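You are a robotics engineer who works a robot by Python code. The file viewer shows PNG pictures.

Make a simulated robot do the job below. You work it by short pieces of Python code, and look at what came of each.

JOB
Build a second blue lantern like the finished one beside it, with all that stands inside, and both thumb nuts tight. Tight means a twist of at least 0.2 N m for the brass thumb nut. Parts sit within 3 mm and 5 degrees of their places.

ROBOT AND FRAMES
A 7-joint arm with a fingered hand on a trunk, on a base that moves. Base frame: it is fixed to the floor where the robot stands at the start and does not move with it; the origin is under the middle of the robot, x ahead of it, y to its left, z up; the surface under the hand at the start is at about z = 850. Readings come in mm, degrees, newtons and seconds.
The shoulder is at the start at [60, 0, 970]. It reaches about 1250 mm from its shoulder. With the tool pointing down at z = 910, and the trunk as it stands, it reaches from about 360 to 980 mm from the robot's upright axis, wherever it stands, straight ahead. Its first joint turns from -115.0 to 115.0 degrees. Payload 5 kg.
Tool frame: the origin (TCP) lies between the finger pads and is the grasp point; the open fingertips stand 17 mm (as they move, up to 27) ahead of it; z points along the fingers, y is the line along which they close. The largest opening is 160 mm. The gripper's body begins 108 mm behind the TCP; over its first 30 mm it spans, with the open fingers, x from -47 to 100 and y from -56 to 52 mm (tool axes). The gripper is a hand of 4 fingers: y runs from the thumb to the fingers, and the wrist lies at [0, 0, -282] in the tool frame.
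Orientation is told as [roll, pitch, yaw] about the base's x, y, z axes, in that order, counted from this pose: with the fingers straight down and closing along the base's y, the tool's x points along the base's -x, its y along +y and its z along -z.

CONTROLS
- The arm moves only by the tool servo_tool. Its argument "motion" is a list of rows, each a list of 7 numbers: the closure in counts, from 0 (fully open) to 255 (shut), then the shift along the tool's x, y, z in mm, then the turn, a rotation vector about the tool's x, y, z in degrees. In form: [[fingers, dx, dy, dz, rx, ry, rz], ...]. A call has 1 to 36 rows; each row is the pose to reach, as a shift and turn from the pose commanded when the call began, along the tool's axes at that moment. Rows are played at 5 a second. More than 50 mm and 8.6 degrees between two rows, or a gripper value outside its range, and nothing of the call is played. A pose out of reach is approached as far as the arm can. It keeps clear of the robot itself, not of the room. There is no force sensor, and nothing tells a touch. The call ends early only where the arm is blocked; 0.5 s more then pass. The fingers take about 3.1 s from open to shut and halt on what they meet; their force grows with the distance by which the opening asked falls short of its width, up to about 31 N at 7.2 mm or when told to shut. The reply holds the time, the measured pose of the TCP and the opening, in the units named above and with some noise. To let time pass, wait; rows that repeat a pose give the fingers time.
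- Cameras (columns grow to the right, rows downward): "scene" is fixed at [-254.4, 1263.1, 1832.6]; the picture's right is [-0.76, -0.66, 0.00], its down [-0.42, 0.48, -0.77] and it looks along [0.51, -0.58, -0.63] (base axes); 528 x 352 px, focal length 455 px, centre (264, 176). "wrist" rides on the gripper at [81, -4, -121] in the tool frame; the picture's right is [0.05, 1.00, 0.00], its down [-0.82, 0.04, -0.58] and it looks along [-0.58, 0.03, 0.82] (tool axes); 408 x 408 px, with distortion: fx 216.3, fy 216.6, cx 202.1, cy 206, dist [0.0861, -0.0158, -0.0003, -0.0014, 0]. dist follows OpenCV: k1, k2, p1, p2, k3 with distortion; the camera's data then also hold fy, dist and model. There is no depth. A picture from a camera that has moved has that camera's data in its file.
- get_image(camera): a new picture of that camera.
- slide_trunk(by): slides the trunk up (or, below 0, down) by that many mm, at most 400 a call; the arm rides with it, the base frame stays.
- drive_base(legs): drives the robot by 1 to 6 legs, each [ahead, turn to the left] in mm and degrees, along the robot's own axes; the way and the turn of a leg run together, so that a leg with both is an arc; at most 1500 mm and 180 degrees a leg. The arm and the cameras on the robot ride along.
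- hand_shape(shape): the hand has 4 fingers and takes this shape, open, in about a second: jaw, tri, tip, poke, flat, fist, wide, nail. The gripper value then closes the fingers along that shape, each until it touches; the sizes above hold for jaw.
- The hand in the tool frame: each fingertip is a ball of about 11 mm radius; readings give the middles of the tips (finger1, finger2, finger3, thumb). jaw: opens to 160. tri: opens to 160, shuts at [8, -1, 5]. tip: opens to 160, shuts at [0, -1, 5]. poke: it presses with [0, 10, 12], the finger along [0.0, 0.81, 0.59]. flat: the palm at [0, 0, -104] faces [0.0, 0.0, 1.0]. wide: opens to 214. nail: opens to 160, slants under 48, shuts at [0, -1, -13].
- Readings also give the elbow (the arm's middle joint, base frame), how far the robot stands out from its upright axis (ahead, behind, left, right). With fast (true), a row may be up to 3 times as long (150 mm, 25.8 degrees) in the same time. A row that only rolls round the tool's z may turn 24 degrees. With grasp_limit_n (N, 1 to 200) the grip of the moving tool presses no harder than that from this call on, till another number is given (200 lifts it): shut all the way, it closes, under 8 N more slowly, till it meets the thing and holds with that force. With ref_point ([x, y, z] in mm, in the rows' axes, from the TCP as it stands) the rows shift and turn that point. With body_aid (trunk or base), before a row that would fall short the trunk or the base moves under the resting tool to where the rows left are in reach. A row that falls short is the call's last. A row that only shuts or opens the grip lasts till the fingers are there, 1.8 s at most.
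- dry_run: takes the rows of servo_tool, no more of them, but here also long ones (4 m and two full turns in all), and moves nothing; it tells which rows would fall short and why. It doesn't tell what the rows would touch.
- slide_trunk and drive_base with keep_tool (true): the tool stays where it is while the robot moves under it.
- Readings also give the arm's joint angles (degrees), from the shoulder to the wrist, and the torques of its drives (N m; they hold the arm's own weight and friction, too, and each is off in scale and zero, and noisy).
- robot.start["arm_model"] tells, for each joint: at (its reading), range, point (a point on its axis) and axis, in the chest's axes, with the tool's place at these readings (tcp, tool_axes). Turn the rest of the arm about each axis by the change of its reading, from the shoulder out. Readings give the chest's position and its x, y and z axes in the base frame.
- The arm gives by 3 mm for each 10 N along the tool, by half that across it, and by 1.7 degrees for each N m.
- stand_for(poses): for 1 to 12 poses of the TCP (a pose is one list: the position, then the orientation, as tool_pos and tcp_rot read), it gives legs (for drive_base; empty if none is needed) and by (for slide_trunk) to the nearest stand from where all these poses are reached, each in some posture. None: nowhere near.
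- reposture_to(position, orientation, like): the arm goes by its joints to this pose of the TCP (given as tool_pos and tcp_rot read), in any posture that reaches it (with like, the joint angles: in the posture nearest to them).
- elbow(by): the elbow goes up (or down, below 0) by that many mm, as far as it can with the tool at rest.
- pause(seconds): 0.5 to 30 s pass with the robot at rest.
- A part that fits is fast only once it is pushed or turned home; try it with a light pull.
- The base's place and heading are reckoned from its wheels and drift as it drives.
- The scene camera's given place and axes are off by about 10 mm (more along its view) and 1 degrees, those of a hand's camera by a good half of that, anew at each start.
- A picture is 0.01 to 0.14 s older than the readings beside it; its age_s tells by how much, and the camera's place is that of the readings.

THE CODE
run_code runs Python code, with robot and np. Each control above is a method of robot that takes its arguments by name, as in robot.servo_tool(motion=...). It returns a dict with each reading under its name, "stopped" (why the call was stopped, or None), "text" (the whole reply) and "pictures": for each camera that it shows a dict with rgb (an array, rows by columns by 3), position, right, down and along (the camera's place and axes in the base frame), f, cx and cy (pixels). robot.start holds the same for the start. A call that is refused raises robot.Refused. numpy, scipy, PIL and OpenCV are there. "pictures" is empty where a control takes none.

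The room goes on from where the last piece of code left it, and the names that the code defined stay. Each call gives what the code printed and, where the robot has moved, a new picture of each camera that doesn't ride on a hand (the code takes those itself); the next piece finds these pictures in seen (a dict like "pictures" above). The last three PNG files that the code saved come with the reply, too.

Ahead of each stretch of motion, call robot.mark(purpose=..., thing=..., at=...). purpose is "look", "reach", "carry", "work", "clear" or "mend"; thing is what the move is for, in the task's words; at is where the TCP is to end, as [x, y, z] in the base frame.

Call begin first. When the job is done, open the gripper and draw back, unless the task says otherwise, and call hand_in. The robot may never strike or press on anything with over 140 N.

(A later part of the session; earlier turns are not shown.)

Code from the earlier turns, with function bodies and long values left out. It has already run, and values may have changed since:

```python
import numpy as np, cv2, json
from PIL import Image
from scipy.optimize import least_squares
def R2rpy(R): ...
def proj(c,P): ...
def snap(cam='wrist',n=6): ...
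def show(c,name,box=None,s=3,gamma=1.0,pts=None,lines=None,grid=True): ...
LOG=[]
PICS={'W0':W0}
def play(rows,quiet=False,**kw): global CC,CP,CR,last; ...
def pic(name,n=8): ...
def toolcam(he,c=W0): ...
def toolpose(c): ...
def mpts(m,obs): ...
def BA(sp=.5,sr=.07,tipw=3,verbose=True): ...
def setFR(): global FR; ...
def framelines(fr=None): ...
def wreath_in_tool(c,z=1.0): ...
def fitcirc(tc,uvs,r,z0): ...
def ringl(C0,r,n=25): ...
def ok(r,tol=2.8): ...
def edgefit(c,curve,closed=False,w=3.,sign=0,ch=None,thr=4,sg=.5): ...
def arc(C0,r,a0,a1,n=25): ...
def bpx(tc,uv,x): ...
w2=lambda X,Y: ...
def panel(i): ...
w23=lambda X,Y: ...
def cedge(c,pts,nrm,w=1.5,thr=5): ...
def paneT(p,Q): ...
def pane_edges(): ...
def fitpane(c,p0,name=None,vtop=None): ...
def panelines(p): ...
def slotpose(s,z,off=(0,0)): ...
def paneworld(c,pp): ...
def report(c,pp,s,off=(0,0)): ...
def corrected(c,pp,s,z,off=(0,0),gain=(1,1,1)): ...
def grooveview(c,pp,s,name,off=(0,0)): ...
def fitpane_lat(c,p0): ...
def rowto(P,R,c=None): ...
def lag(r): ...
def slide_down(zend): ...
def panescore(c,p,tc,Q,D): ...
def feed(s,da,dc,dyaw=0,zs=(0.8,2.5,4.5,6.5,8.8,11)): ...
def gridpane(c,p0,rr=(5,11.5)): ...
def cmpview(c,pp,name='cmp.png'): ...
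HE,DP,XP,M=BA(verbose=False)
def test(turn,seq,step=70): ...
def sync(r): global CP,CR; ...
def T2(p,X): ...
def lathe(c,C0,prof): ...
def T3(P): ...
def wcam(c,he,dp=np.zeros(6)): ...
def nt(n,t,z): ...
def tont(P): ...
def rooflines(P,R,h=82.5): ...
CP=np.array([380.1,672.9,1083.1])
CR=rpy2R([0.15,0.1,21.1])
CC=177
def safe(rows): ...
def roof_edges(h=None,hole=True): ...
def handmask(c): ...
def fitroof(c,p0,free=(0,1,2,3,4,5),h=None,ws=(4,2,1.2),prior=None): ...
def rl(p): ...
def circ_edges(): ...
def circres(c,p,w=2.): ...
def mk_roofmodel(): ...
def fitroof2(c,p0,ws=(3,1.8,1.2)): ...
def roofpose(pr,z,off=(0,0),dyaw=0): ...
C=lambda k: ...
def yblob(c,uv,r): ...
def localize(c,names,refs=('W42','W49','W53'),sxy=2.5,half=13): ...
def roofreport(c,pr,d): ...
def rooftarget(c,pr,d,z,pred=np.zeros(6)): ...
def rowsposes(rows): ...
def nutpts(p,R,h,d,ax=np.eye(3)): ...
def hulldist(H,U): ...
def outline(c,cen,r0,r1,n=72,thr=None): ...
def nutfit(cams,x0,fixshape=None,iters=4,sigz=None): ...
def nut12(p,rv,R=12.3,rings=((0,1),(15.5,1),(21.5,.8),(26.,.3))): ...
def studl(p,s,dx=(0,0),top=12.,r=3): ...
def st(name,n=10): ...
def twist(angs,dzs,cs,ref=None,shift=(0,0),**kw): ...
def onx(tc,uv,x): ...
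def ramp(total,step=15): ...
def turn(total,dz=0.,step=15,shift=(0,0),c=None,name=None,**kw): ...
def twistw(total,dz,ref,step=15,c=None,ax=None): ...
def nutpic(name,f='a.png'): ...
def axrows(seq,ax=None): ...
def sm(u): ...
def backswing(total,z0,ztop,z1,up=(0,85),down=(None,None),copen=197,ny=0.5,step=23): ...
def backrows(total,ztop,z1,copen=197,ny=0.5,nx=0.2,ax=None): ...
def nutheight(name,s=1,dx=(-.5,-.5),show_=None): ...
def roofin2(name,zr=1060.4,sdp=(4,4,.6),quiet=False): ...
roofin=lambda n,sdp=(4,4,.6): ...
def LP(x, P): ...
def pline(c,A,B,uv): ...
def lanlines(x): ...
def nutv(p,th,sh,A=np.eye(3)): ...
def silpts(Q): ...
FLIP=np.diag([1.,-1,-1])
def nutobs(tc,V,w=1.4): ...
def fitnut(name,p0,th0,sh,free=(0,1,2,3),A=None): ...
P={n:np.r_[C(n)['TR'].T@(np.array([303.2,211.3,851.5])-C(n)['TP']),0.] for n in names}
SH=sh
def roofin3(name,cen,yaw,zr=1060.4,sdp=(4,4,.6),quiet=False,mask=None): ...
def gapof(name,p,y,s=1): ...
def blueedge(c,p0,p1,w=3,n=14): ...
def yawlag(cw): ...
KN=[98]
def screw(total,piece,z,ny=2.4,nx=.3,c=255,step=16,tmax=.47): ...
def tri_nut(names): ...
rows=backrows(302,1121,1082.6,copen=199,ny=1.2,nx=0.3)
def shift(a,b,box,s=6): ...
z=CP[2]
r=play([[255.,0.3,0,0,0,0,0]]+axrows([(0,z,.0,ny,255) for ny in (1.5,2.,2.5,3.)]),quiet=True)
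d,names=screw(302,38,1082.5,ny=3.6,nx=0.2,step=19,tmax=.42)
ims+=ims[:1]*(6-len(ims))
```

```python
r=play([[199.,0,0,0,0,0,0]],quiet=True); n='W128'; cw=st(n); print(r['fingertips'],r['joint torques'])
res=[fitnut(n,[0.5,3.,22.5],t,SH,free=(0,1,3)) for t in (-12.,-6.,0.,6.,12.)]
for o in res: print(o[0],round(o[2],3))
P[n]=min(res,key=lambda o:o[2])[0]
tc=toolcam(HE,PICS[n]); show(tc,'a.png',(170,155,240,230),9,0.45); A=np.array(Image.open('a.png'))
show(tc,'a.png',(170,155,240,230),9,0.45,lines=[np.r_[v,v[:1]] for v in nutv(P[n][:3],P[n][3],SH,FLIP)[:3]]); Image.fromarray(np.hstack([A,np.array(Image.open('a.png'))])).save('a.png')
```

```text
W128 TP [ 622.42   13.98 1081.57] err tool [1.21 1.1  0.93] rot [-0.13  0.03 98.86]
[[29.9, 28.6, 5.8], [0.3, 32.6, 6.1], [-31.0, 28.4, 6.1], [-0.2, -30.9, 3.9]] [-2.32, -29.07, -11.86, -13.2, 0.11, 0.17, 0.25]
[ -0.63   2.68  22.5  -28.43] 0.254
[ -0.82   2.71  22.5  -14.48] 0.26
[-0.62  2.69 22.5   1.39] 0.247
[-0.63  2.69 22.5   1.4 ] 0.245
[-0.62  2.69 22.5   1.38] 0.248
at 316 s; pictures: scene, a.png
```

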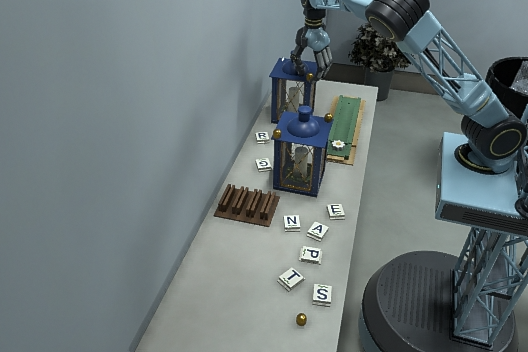

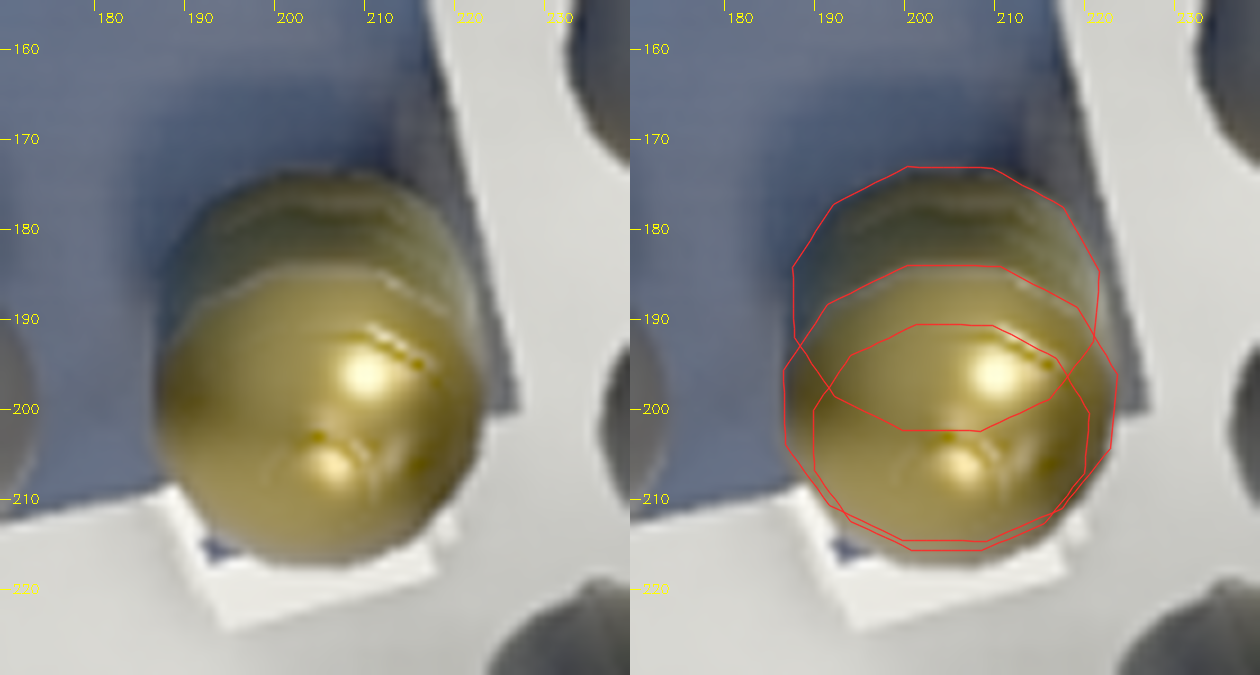

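```python
AX=np.array([619.6,13.9]); z0=CP[2]
seq=[(-t,z0+(1080.3-z0)*u,0.2,ny,199) for t,u,ny in ((4,0,2.6),(12,.2,2),(20,.5,1.6),(27,.85,1.4),(31.5,1,1.4))]
rows=axrows(seq)
if safe(rows):
    r=play(rows,grasp_limit_n=200); n='W129'; cw=st(n)
    P[n]=min((fitnut(n,[0.,1.4,19.3],t,SH,free=(0,1,3)) for t in (-6.,0.,6.)),key=lambda o:o[2])[0]; print(P[n])
    tc=toolcam(HE,PICS[n]); show(tc,'a.png',(150,140,270,250),9,0.5,lines=[np.r_[v,v[:1]] for v in nutv(P[n][:3],P[n][3],SH,FLIP)[:2]])
```

```text
5 every row is in reach
t 317.1 cmd [ 620.54   14.96 1080.3 ] [  0.   -0.  130.3] 199.0 | meas [620.7, 15.6, 1079.0] [0.0, 0.0, 130.4] open 35.3  
  tips [[29.9, 28.6, 5.8], [-0.5, 28.0, 6.3], [-31.0, 28.4, 6.1], [-0.2, -30.9, 3.9]] 
  q [-25.6, 38.7, -67.9, 98.4, 38.1, 69.7, 110.6] tau [-2.36, -28.53, -10.32, -13.26, -0.17, 0.09, 0.23]
   W129 TP [ 620.41   15.2  1079.44] err tool [-0.27 -0.06  0.86] rot [ -0.05  -0.05 130.49]
[ 0.05  1.06 19.3  -1.53]
at 317 s; pictures: scene, a.png
```

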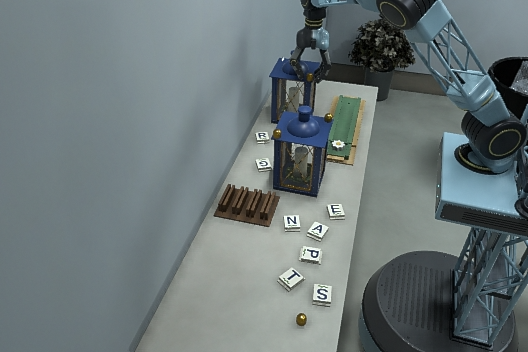

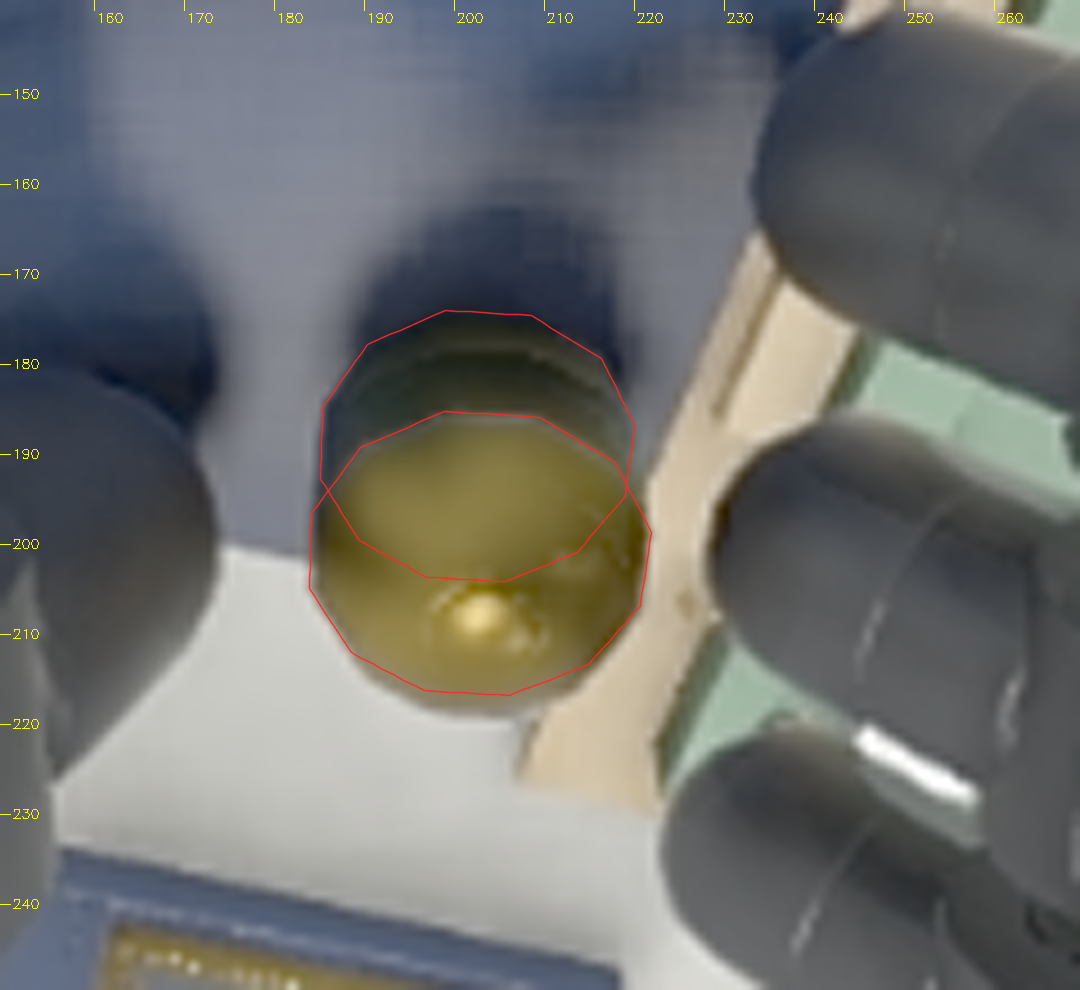

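```python
z=CP[2]; AX=np.array([619.6,14.3])
r=play([[255.,0,0,0,0,0,0]]+axrows([(0,z,.2,ny,255) for ny in (1.8,2.2,2.6,3.,3.2,3.2)]),quiet=True); print(r['fingertips'],r['tool_pos'],r['joint torques'])
cw=st('W130'); KN[0]=131
def tighten(nsteps,step,z,ny,nx=.2,goal=.36):
    names=[]
    for i in range(nsteps):
        r=play(axrows([(step*.55,z,nx,ny,255),(step,z,nx,ny,255)]),quiet=True); n='W%d'%KN[0]; KN[0]+=1; pic(n,10); cw=C(n); names.append(n)
        e=CR.T@(cw['TP']-CP); tips=r['fingertips']; tq=r['joint torques'][6]-.19
        print(n,'yaw %.0f'%R2rpy(CR)[2],'z %.2f'%cw['TP'][2],'err',np.round(e,1),'lag %.2f'%yawlag(cw),'twist %.2f'%tq,'tau',r['joint torques'][:6],'f2',tips[1][1:],'th',tips[3][1:])
        if r['stopped'] or (tq>goal and yawlag(cw)>.4) or tq>goal+.15 or np.linalg.norm(e[:2])>2.8 or tips[1][1]>27: print('HALT'); break
    return names
names=['W130']+tighten(4,8,z,3.2)
ims=[nutpic(n) for n in names[-6:]]; ims+=ims[:1]*(6-len(ims)); Image.fromarray(np.vstack([np.hstack(ims[:3]),np.hstack(ims[3:6])])).save('a.png')
```

```text
[[30.3, -4.4, 0.0], [0.1, 25.9, 6.7], [-30.2, -5.6, 0.3], [-0.3, -16.7, 3.6]] [624.7, 18.9, 1078.6] [-0.66, -29.99, -13.07, -12.15, -1.45, 1.01, 0.24]
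   W130 TP [ 623.32   17.87 1079.08] err tool [-0.12 -1.95  1.22] rot [  0.13   0.03 130.35]
W131 yaw 122 z 1078.38 err [-1.  -2.6  1.9] lag 0.52 twist 0.04 tau [-0.5, -30.26, -14.23, -10.68, -1.43, 1.15] f2 [25.0, 6.7] th [-16.7, 3.6]
W132 yaw 114 z 1078.69 err [-1.6 -3.   1.6] lag 0.61 twist 0.10 tau [0.95, -29.32, -14.45, -10.0, -1.83, 1.05] f2 [26.2, 7.3] th [-16.7, 3.6]
HALT
at 321 s; pictures: scene, a.png
```

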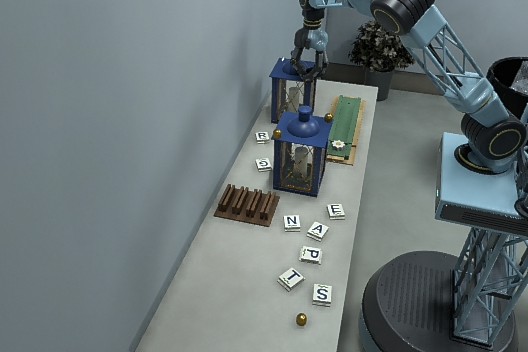

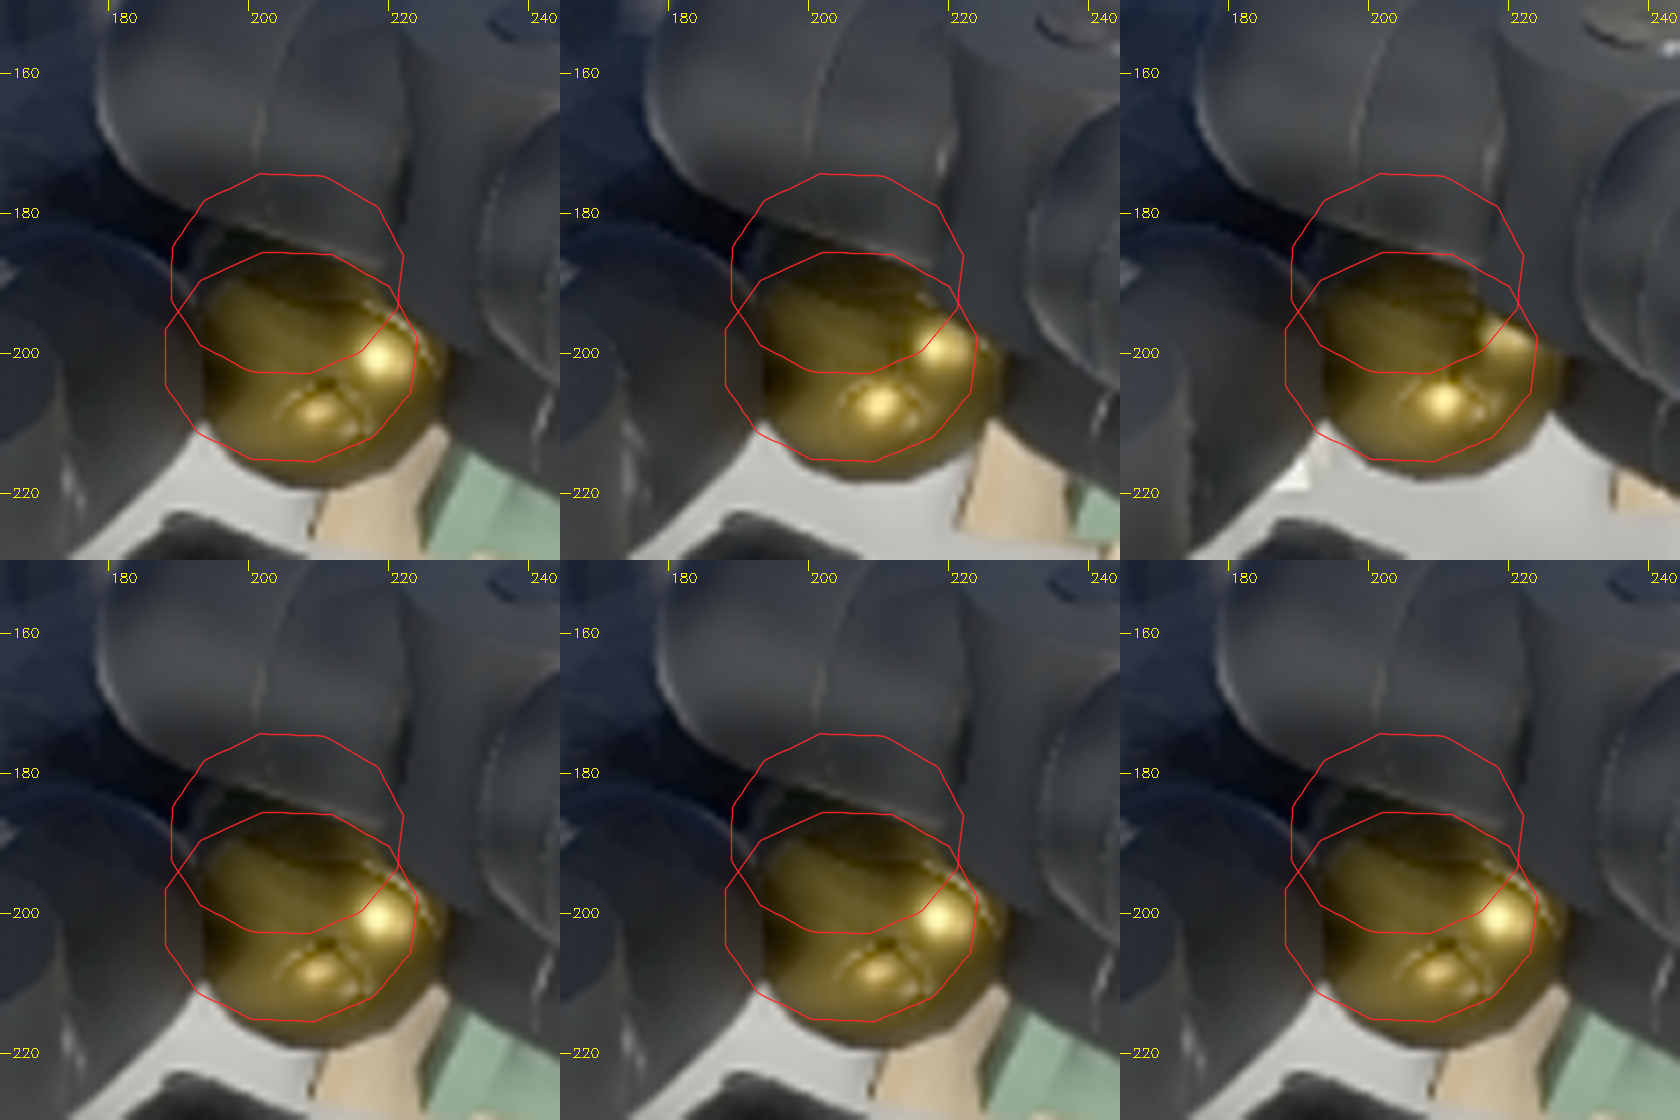

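```python
names=['W132']+tighten(3,8,1080.3,6.6,nx=1.0)
ims=[nutpic(n) for n in names[-4:]]; ims+=ims[:1]*(4-len(ims)); Image.fromarray(np.vstack([np.hstack(ims[:2]),np.hstack(ims[2:4])])).save('a.png')
```

```text
W133 yaw 106 z 1078.41 err [-3.  -0.4  1.9] lag 0.25 twist 0.07 tau [1.1, -30.09, -16.24, -12.18, -1.51, -0.47] f2 [26.2, 7.3] th [-15.1, 2.7]
HALT
at 322 s; pictures: scene, a.png
```

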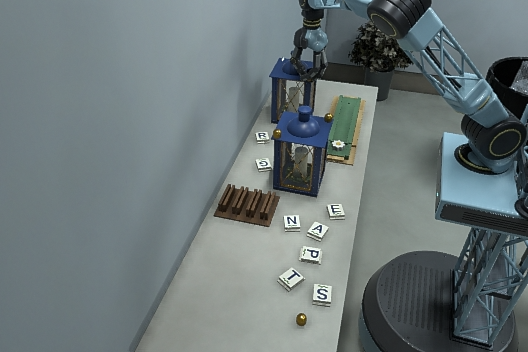

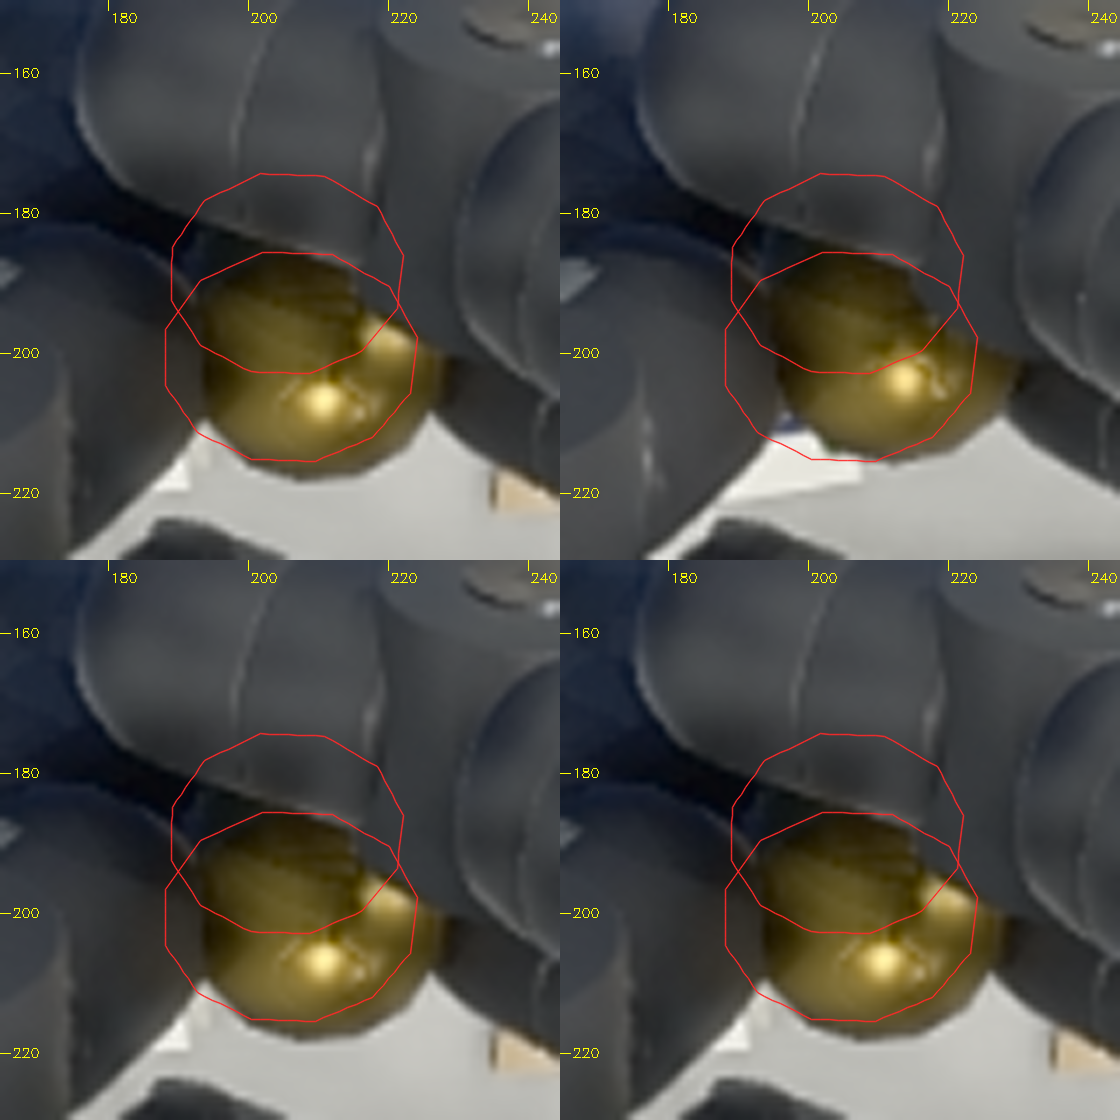

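```python
def farfit(name,p0,vmin=208):
    tc=toolcam(HE,PICS[name]); out=[]
    for t0 in (-10.,0.,10.):
        y=np.r_[p0,t0].astype(float)
        for w in (3,2,1.2,1.2):
            U=nutobs(tc,nutv(y[:3],y[3],SH,FLIP),w); U=U[U[:,1]>U[:,1].max()-7.5]
            f=lambda v:hulldist(proj(tc,np.vstack(nutv(np.r_[v[:2],y[2]],v[2],SH,FLIP))),U)/.15
            s=least_squares(f,y[[0,1,3]],loss='soft_l1'); y[[0,1,3]]=s.x
        out.append((s.cost/len(U),y))
    c_,y=min(out,key=lambda o:o[0]); y[3]=(y[3]+15)%30-15; return y,c_
ims=[]
for n,p0 in (('W124',[0,5,22]),('W125',[0,5,22]),('W126',[0,5,22]),('W127',[1,5,23]),('W128',[0,2.7,21.3]),('W129',[0,1,19.2]),('W130',[0,6,18.8]),('W131',[1,6,18.2]),('W132',[1.5,6,18.4]),('W133',[3.5,7.5,18.2])):
    y,c_=farfit(n,p0); yw=R2rpy(C(n)['TR'])[2]; print(n,y,round(c_,2),'hand yaw %.1f'%yw,'nut angle mod 30: %.1f'%((yw+y[3])%30))
    tc=toolcam(HE,PICS[n]); u=int(proj(tc,y[:3])[0,0]); show(tc,'a.png',(u-20,200,u+20,224),9,0.5); ims.append(np.array(Image.open('a.png')))
ims+=ims[:2]
Image.fromarray(np.vstack([np.hstack(ims[i:i+4]) for i in (0,4,8)])).save('a.png')
```

```text
W124 [-2.67  4.28 22.   14.38] 0.96 hand yaw -149.4 nut angle mod 30: 15.0
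W125 [-1.48  5.03 22.    2.71] 0.47 hand yaw 172.6 nut angle mod 30: 25.3
W126 [-1.32  5.05 22.    7.59] 0.59 hand yaw 135.0 nut angle mod 30: 22.6
W127 [ 0.08  4.59 23.   -3.13] 0.75 hand yaw 98.9 nut angle mod 30: 5.8
W128 [-1.46  2.6  21.3   0.52] 0.77 hand yaw 98.9 nut angle mod 30: 9.4
W129 [-1.16  1.22 19.2  -3.34] 0.33 hand yaw 130.5 nut angle mod 30: 7.2
W130 [-0.89  5.99 18.8   0.24] 0.23 hand yaw 130.4 nut angle mod 30: 10.6
W131 [ 0.25  5.81 18.2   8.32] 0.65 hand yaw 122.8 nut angle mod 30: 11.1
W132 [ 0.53  5.8  18.4  11.16] 0.35 hand yaw 114.9 nut angle mod 30: 6.1
W133 [  2.96   7.31  18.2  -14.37] 0.72 hand yaw 106.5 nut angle mod 30: 2.2
at 322 s; pictures: a.png
```

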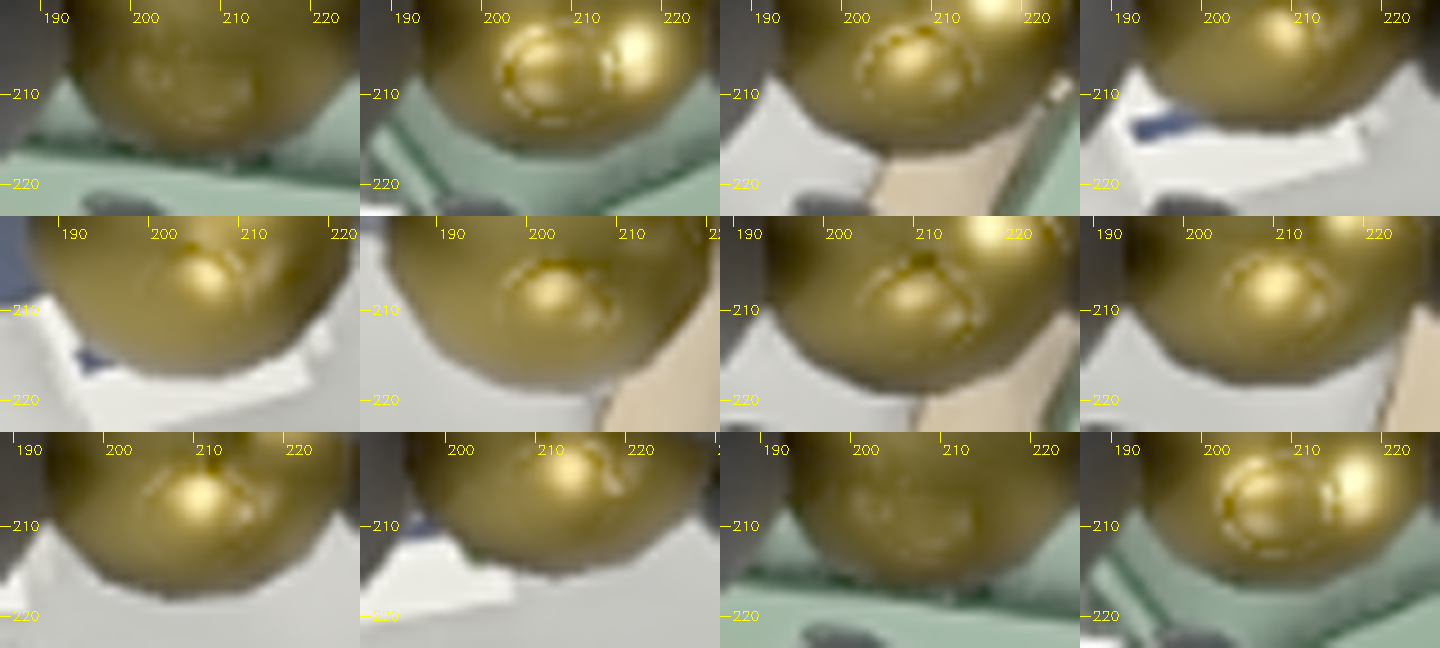

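```python
AX=np.array([619.7,14.3]); z=1080.5
rows=[[197.,0,0,0,0,0,0]]+axrows([(-t,z,nx,ny,197) for t,nx,ny in ((0,.6,3.5),(5,.2,2.),(13,0,1.4),(19,0,1.4),(21.5,0,1.4))])
if safe(rows):
    r=play(rows); n='W134'; cw=st(n); y,c_=farfit(n,[0,1.4,19.3]); yw=R2rpy(cw['TR'])[2]; print(y,c_,'nut angle mod 30: %.1f'%((yw+y[3])%30))
    P[n]=fitnut(n,[0.,1.4,19.3],y[3],SH,free=(0,1,3))[0]; print(P[n])
    tc=toolcam(HE,PICS[n]); show(tc,'a.png',(165,150,245,235),11,0.5,lines=[np.r_[v,v[:1]] for v in nutv(P[n][:3],P[n][3],SH,FLIP)[:2]])
```

```text
6 every row is in reach
t 324.8 cmd [ 620.81   15.16 1080.5 ] [  0.   -0.  127.8] 197.0 | meas [620.9, 15.9, 1080.3] [0.0, -0.3, 127.9] open 36.8  
  tips [[30.3, 28.6, 5.2], [0.7, 29.2, 5.7], [-29.6, 28.1, 5.4], [-0.1, -30.8, 4.4]] 
  q [-25.7, 39.1, -68.4, 98.3, 38.8, 70.1, 112.6] tau [-3.08, -28.72, -11.01, -13.46, -0.1, 0.12, 0.27]
   W134 TP [ 621.01   15.01 1080.08] err tool [ 0.24 -0.07  0.42] rot [  0.    -0.19 127.94]
[-1.74  2.2  19.3  -1.25] 0.49672096920257314 nut angle mod 30: 6.7
[-1.71  2.13 19.3  -1.1 ]
at 325 s; pictures: scene, a.png
```

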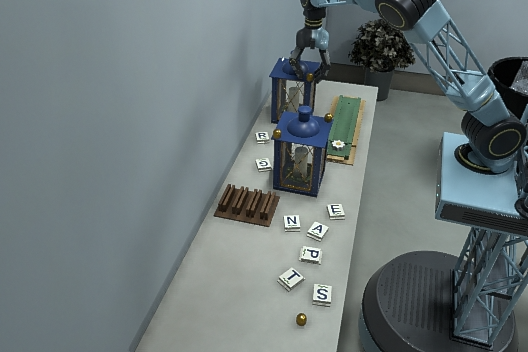

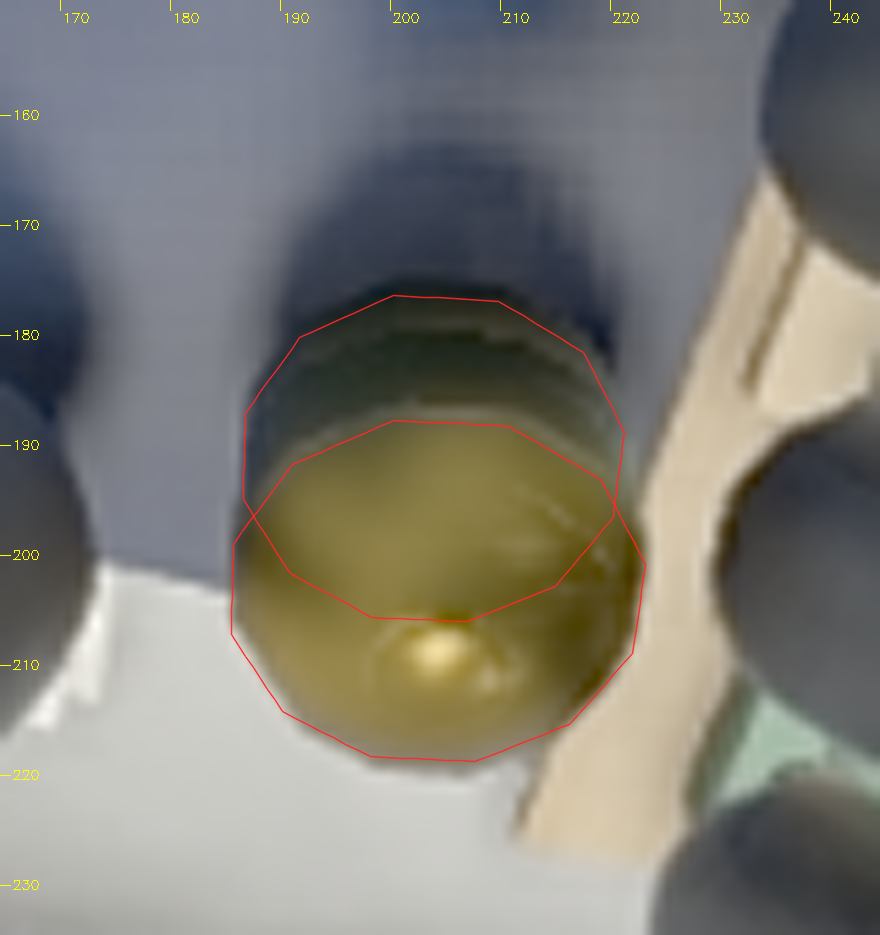

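```python
AX=(CP+CR@np.array([-0.3,2.0,0]))[:2]; z=1080.3
r=play([[255.,0,0,0,0,0,0]]+axrows([(0,z,-.3,ny,255) for ny in (2.6,3.4,4.2,5.,5.8,6.3)]+[(14,z,-.3,6.3,255),(28,z,-.3,6.3,255)]))
n='W135'; cw=st(n); y,c_=farfit(n,[0,6.5,18.8]); yw=R2rpy(cw['TR'])[2]; print(y,c_,'nut angle mod 30: %.1f'%((yw+y[3])%30),'lag',yawlag(cw))
tc=toolcam(HE,PICS[n]); show(tc,'a.png',(165,150,245,235),11,0.5)
```

```text
t 327.7 cmd [ 625.3    14.95 1080.3 ] [ 0.  -0.  99.8] 255.0 | meas [626.4, 16.7, 1079.4] [0.0, 0.1, 100.2] open 9.8  
  tips [[29.2, -6.3, -0.1], [-0.2, 26.4, 7.2], [-30.4, -5.5, 0.4], [-0.2, -14.9, 1.8]] 
  q [-27.5, 43.4, -73.5, 97.6, 43.4, 73.1, 137.3] tau [1.65, -28.56, -14.1, -8.83, -2.05, 0.48, 0.29]
   W135 TP [ 626.3    16.93 1079.55] err tool [-1.79 -1.32  0.75] rot [ -0.01   0.17 100.18]
[  2.11   7.36  18.8  -10.66] 0.22400964834914927 nut angle mod 30: 29.5 lag 0.37669466580712196
at 328 s; pictures: scene, a.png
```

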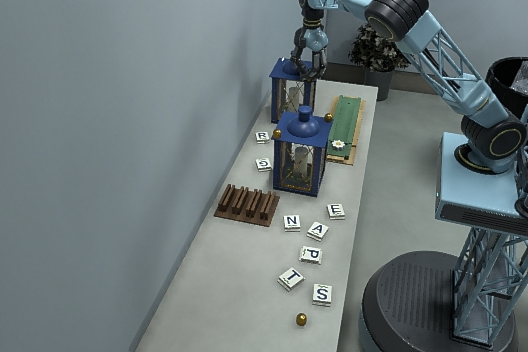

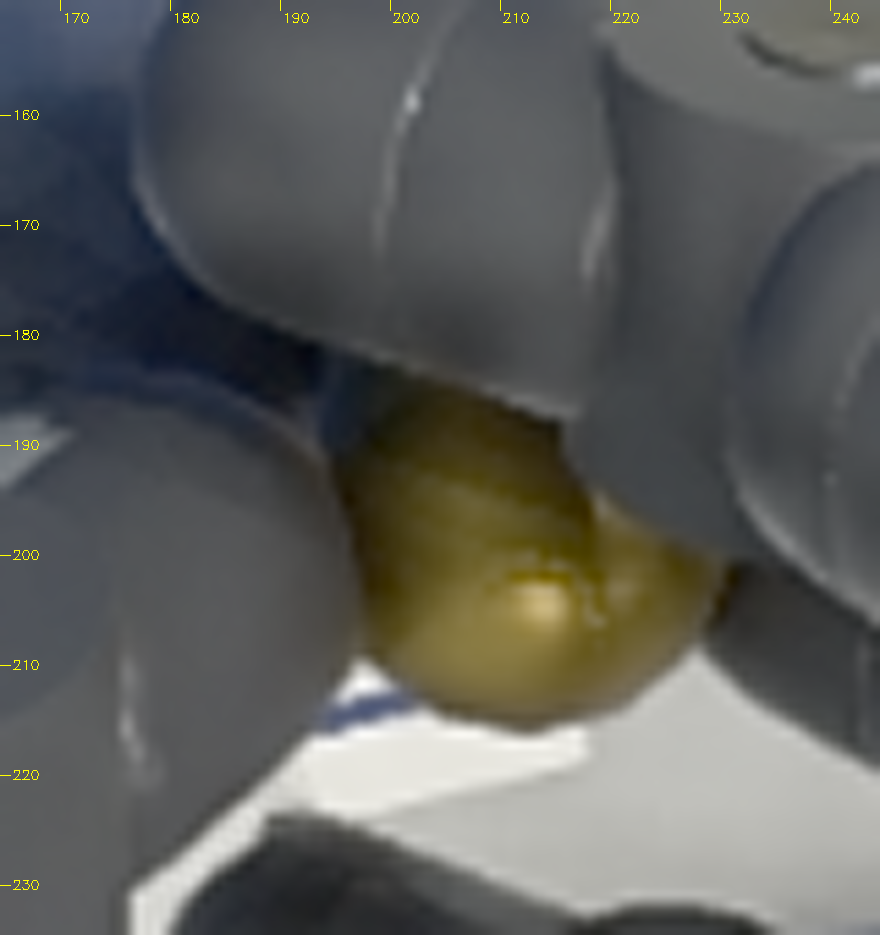

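```python
T=[]
for i in range(5):
    r=robot.pause(seconds=0.5); T.append(r['joint torques']); print(r['time'],r['joint torques'],r['tcp_rot'],r['tool_pos'],r['joint angles'][6],r['fingertips'][1],r['fingertips'][3])
print(np.mean(T,0)); last=r; LOG.append((CP.copy(),CR.copy(),CC,{k:v for k,v in r.items() if k!='pictures'}))
n='W136'; cw=st(n,16); y,c_=farfit(n,[2,7.3,18.8]); yw=R2rpy(cw['TR'])[2]; print(y,c_,'nut angle mod 30: %.1f'%((yw+y[3])%30),'lag',yawlag(cw))
print('picture shift since the twist',shift('W135','W136',(195,196,228,220)),shift('W135','W136',(230,20,330,110)),shift('W135','W136',(150,280,270,380)))
```

```text
328.2 [0.66, -28.7, -14.31, -8.43, -1.97, 0.39, 0.25] [0.0, 0.1, 100.2] [626.4, 16.7, 1079.4] 137.3 [-0.2, 26.4, 7.2] [-0.1, -15.4, 2.1]
328.7 [1.22, -28.3, -14.05, -8.5, -2.02, 0.46, 0.33] [0.0, 0.1, 100.2] [626.4, 16.6, 1079.4] 137.3 [-0.2, 26.4, 7.2] [-0.1, -15.4, 2.1]
329.2 [1.47, -28.3, -14.1, -9.24, -2.02, 0.21, 0.37] [0.0, 0.1, 100.2] [626.4, 16.6, 1079.4] 137.3 [-0.2, 26.4, 7.2] [-0.1, -15.4, 2.1]
329.8 [1.19, -28.31, -14.38, -8.59, -2.01, 0.37, 0.34] [0.0, 0.1, 100.2] [626.4, 16.6, 1079.4] 137.3 [-0.2, 26.4, 7.2] [-0.1, -15.4, 2.1]
330.3 [0.39, -28.04, -14.18, -8.84, -1.94, 0.23, 0.34] [-0.1, 0.1, 100.2] [626.4, 16.6, 1079.7] 137.3 [-0.2, 26.4, 7.2] [-0.1, -15.4, 2.1]
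[  0.99 -28.33 -14.2   -8.72  -1.99   0.33   0.33]
   W136 TP [ 626.26   16.88 1079.79] err tool [-1.74 -1.27  0.51] rot [ -0.08   0.16 100.2 ]
[  2.34   7.35  18.8  -11.56] 0.30705614392183134 nut angle mod 30: 28.6 lag 0.39549697459781896
picture shift since the twist [-0.17 -0.17  0.99] [ 0.17 -2.17  1.  ] [ 0.   -0.17  0.99]
at 330 s; pictures: scene
```

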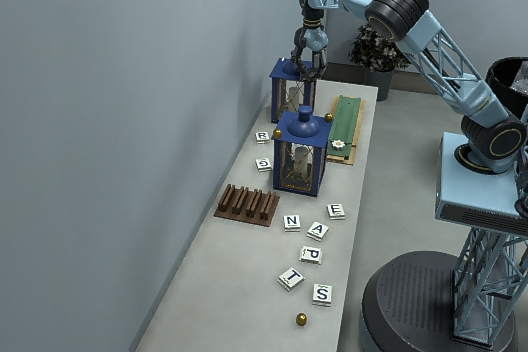

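```python
AX=np.array([619.6,14.3]); z0=CP[2]
rows=[[197.,0,0,0,0,0,0]]+axrows([(-t,z,nx,ny,c_) for t,z,nx,ny,c_ in ((2,z0+4,.3,2.5,195),(9,z0+16,0,0,190),(17,z0+30,0,0,180),(25,z0+41,0,0,165),(33,z0+45,0,0,150),(36,z0+45,0,0,140))])
if safe(rows):
    r=play(rows)
    r=robot.hand_shape(shape='tri'); last=r; CC=0; print(r['text'][:420])
    LOG.append((CP.copy(),CR.copy(),CC,{k:v for k,v in r.items() if k!='pictures'}))
    r=play([[175.,0,0,0,0,0,0]]*2); cw=st('W137'); show(cw,'a.png',None,2.5,.7)
    s=snap('scene',6); show(s,'b.png',(250,0,380,120),8,.8)
```

```text
7 every row is in reach
t 333.2 cmd [ 619.6   14.3 1125.3] [  0.   -0.  135.8] 140.0 | meas [619.1, 15.2, 1124.8] [0.1, 0.2, 135.7] open 70.8  
  tips [[29.8, 46.0, 6.1], [0.1, 46.7, 6.0], [-29.8, 45.4, 5.2], [0.1, -48.4, 4.0]] 
  q [-26.3, 35.6, -68.6, 95.7, 34.3, 72.7, 108.2] tau [-2.48, -26.99, -9.35, -14.85, -0.07, 0.17, 0.2]
time: 334.1
tool_pos: [619.1, 15.3, 1124.6]
tcp_rot: [0.2, 0.2, 135.7]
opening: 158.7
shape: tri
fingertips: [[29.9, 89.1, 7.3], [-0.2, 88.3, 6.5], [-29.9, 118.0, -9.8], [0.3, -90.6, 5.7]]
joint angles: [-26.3, 35.6, -68.6, 95.7, 34.3, 72.7, 108.2]
joint torques: [-2.97, -27.02, -9.62, -14.83, -0.11, 0.16, 0.23]
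elbow: [203.6, 193.8, 1507.0]
trunk travel left (down, up): [-465.0, 525.0]
robot x, y, heading: [-82.0, -
t 337.3 cmd [ 619.6   14.3 1125.3] [  0.   -0.  135.8] 175.0 | meas [619.1, 15.4, 1124.6] [0.1, 0.2, 135.7] open 49.1  
  tips [[30.2, 35.1, 6.4], [0.4, 34.7, 7.3], [-29.8, 123.2, -13.0], [0.7, -36.7, 3.8]] 
  q [-26.3, 35.6, -68.6, 95.7, 34.3, 72.7, 108.2] tau [-2.48, -26.83, -9.75, -14.29, -0.08, 0.15, 0.16]
   W137 TP [ 619.19   14.88 1124.6 ] err tool [-0.7  -0.13  0.7 ] rot [  0.1    0.25 135.7 ]
at 337 s; pictures: scene, a.png, b.png
```

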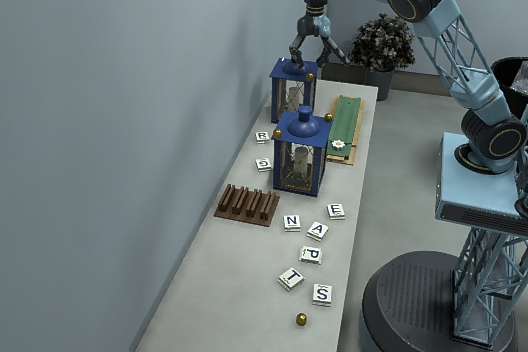

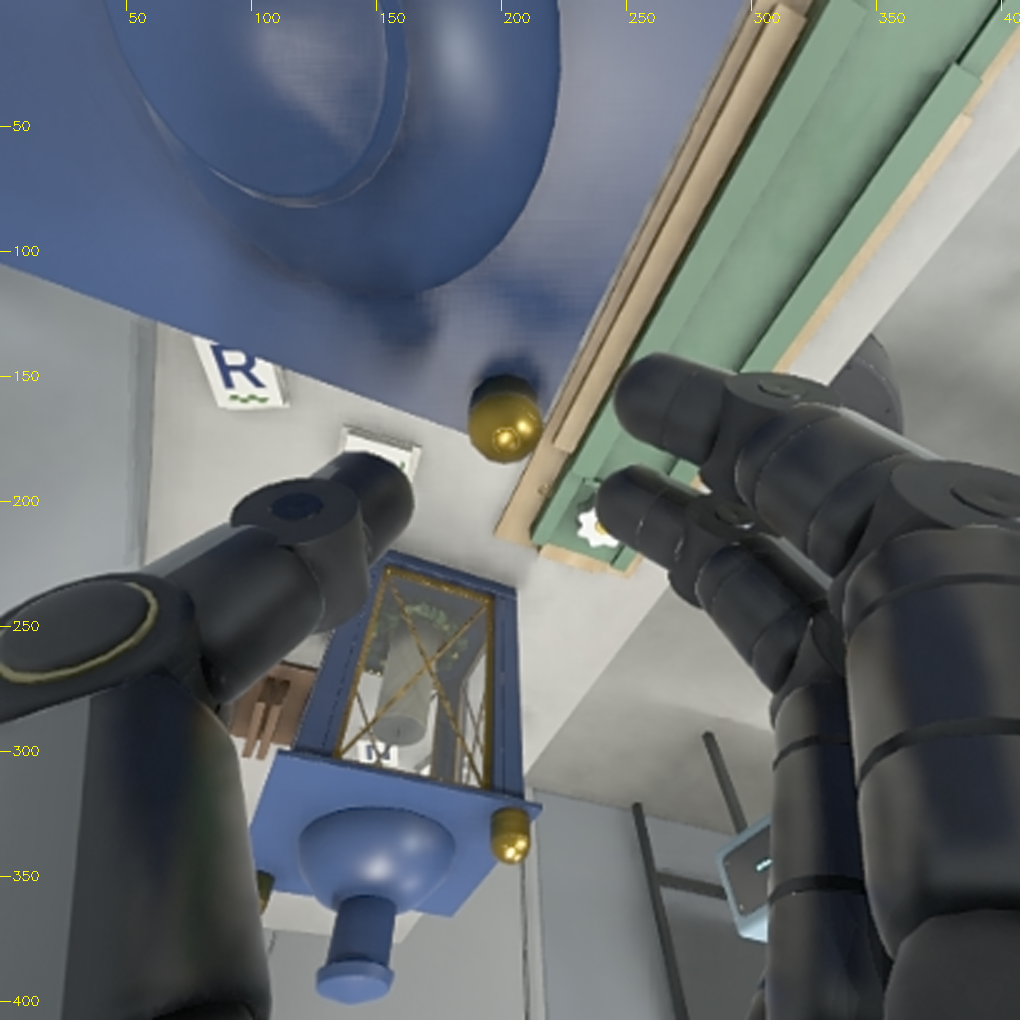

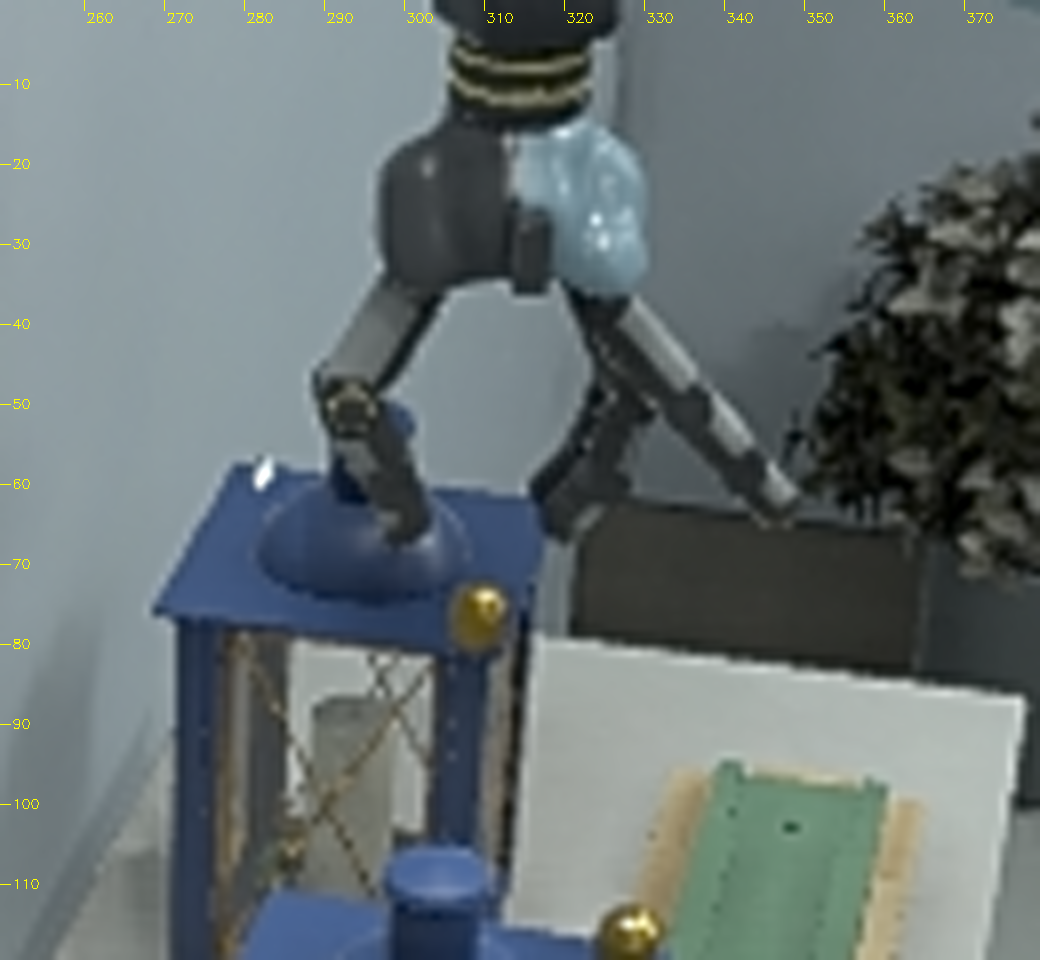

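```python
n='W137'; cw=C(n); p0=cw['TR'].T@(np.array([619.6,14.3,1060.3])-cw['TP'])
res=[fitnut(n,p0,t,SH,free=(0,1,3)) for t in (-12.,-6.,0.,6.,12.)]
for o in res: print(o[0],round(o[2],3),'angle',(R2rpy(cw['TR'])[2]+o[0][3])%30)
r=robot.hand_shape(shape='tip'); last=r; CC=0; print(r['fingertips'])
LOG.append((CP.copy(),CR.copy(),CC,{k:v for k,v in r.items() if k!='pictures'}))
r=play([[170.,0,0,0,0,0,0]],quiet=True); print(r['time'],r['fingertips'])
z0=CP[2]
rows=axrows([(t,z,0,0,c_) for t,z,c_ in ((0,z0-1,180),(.5,z0-5,188),(1.5,z0-13,195),(3,z0-25,195),(4,z0-36,195),(4.5,z0-43,195),(4.5,1079.9,195))])
if r['opening']<75 and safe(rows):
    r=play(rows); n='W138'; cw=st(n); y,c_=farfit(n,[0,0,19.]); yw=R2rpy(cw['TR'])[2]; print(y,c_,'nut angle mod 30: %.1f'%((yw+y[3])%30))
    P[n]=fitnut(n,[0.,0.,19.],y[3],SH,free=(0,1,3))[0]; print(P[n])
    tc=toolcam(HE,PICS[n]); show(tc,'a.png',(150,140,270,250),9,0.5,lines=[np.r_[v,v[:1]] for v in nutv(P[n][:3],P[n][3],SH,FLIP)[:2]])
```

```text
[  0.57   0.69  64.3  -15.97] 0.142 angle 29.736834520817638
[  0.56   0.7   64.3  -16.18] 0.141 angle 29.52819200380995
[ 0.56  0.69 64.3  13.86] 0.138 angle 29.566259099604423
[ 0.56  0.69 64.3  14.  ] 0.145 angle 29.704596483209173
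[ 0.57  0.69 64.3  14.03] 0.144 angle 29.73497982429018
[[31.2, 121.1, -11.8], [0.1, 88.4, 6.8], [-30.9, 120.3, -11.6], [0.0, -88.5, 5.8]]
341.1 [[29.8, 123.7, -13.8], [-0.3, 37.7, 7.0], [-29.5, 125.0, -15.6], [-0.5, -39.5, 4.3]]
7 every row is in reach
t 343.2 cmd [ 619.6   14.3 1079.9] [  0.   -0.  131.3] 195.0 | meas [619.8, 14.1, 1080.0] [0.1, 0.2, 131.2] open 37.7  
  tips [[29.7, 123.8, -13.4], [0.3, 28.9, 5.8], [-29.5, 125.0, -15.6], [-0.3, -32.0, 4.3]] 
  q [-25.7, 38.6, -67.8, 98.7, 37.9, 69.4, 109.9] tau [-1.82, -28.43, -10.15, -14.1, -0.06, 0.29, 0.16]
   W138 TP [ 619.57   14.49 1079.61] err tool [-0.16 -0.11  0.29] rot [  0.05   0.2  131.24]
[ -0.09   0.07  19.   -10.75] 0.37612216848792507 nut angle mod 30: 0.5
[  0.03  -0.07  19.   -10.17]
at 343 s; pictures: scene, a.png
```

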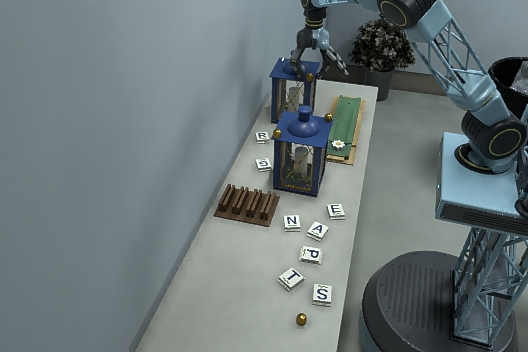

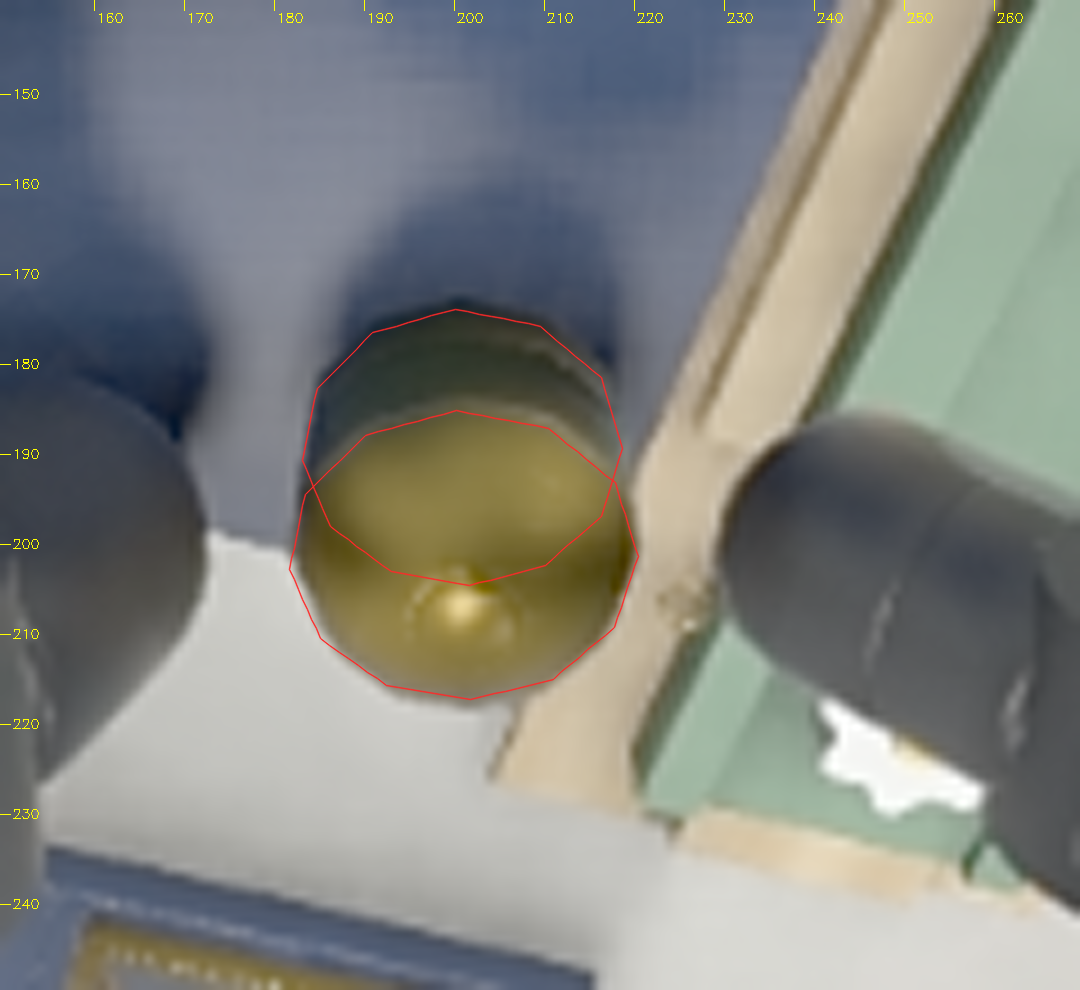

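```python
AX=(CP+CR@np.array([0.4,0,0]))[:2]; z=1079.6
r=play(axrows([(6.5,z,0,0,200)]+[(6.5,z,0,0,255)]*8)); n='W139'; cw=st(n)
y,c_=farfit(n,[0,1,19.]); yw=R2rpy(cw['TR'])[2]; print(y,c_,'nut angle mod 30: %.1f'%((yw+y[3])%30),'lag',yawlag(cw))
tc=toolcam(HE,PICS[n]); show(tc,'a.png',(150,140,270,250),9,0.5)
```

```text
t 346.2 cmd [ 619.86   14.   1079.6 ] [  0.   -0.  124.8] 255.0 | meas [619.0, 15.9, 1078.5] [0.2, 0.1, 124.9] open 20.2  
  tips [[29.4, 94.8, 3.9], [0.2, 20.5, 5.8], [-29.7, 95.3, 3.5], [1.0, -22.3, 4.4]] 
  q [-26.2, 39.5, -69.0, 98.6, 39.0, 70.0, 115.4] tau [-1.82, -29.81, -12.49, -14.06, -0.5, 0.13, 0.25]
   W139 TP [ 619.56   14.99 1079.08] err tool [-0.99 -0.32  0.52] rot [  0.16   0.13 124.88]
[-1.47  0.76 19.   -2.92] 0.18492204958886582 nut angle mod 30: 2.0 lag 0.07965596148409304
at 346 s; pictures: scene, a.png
```

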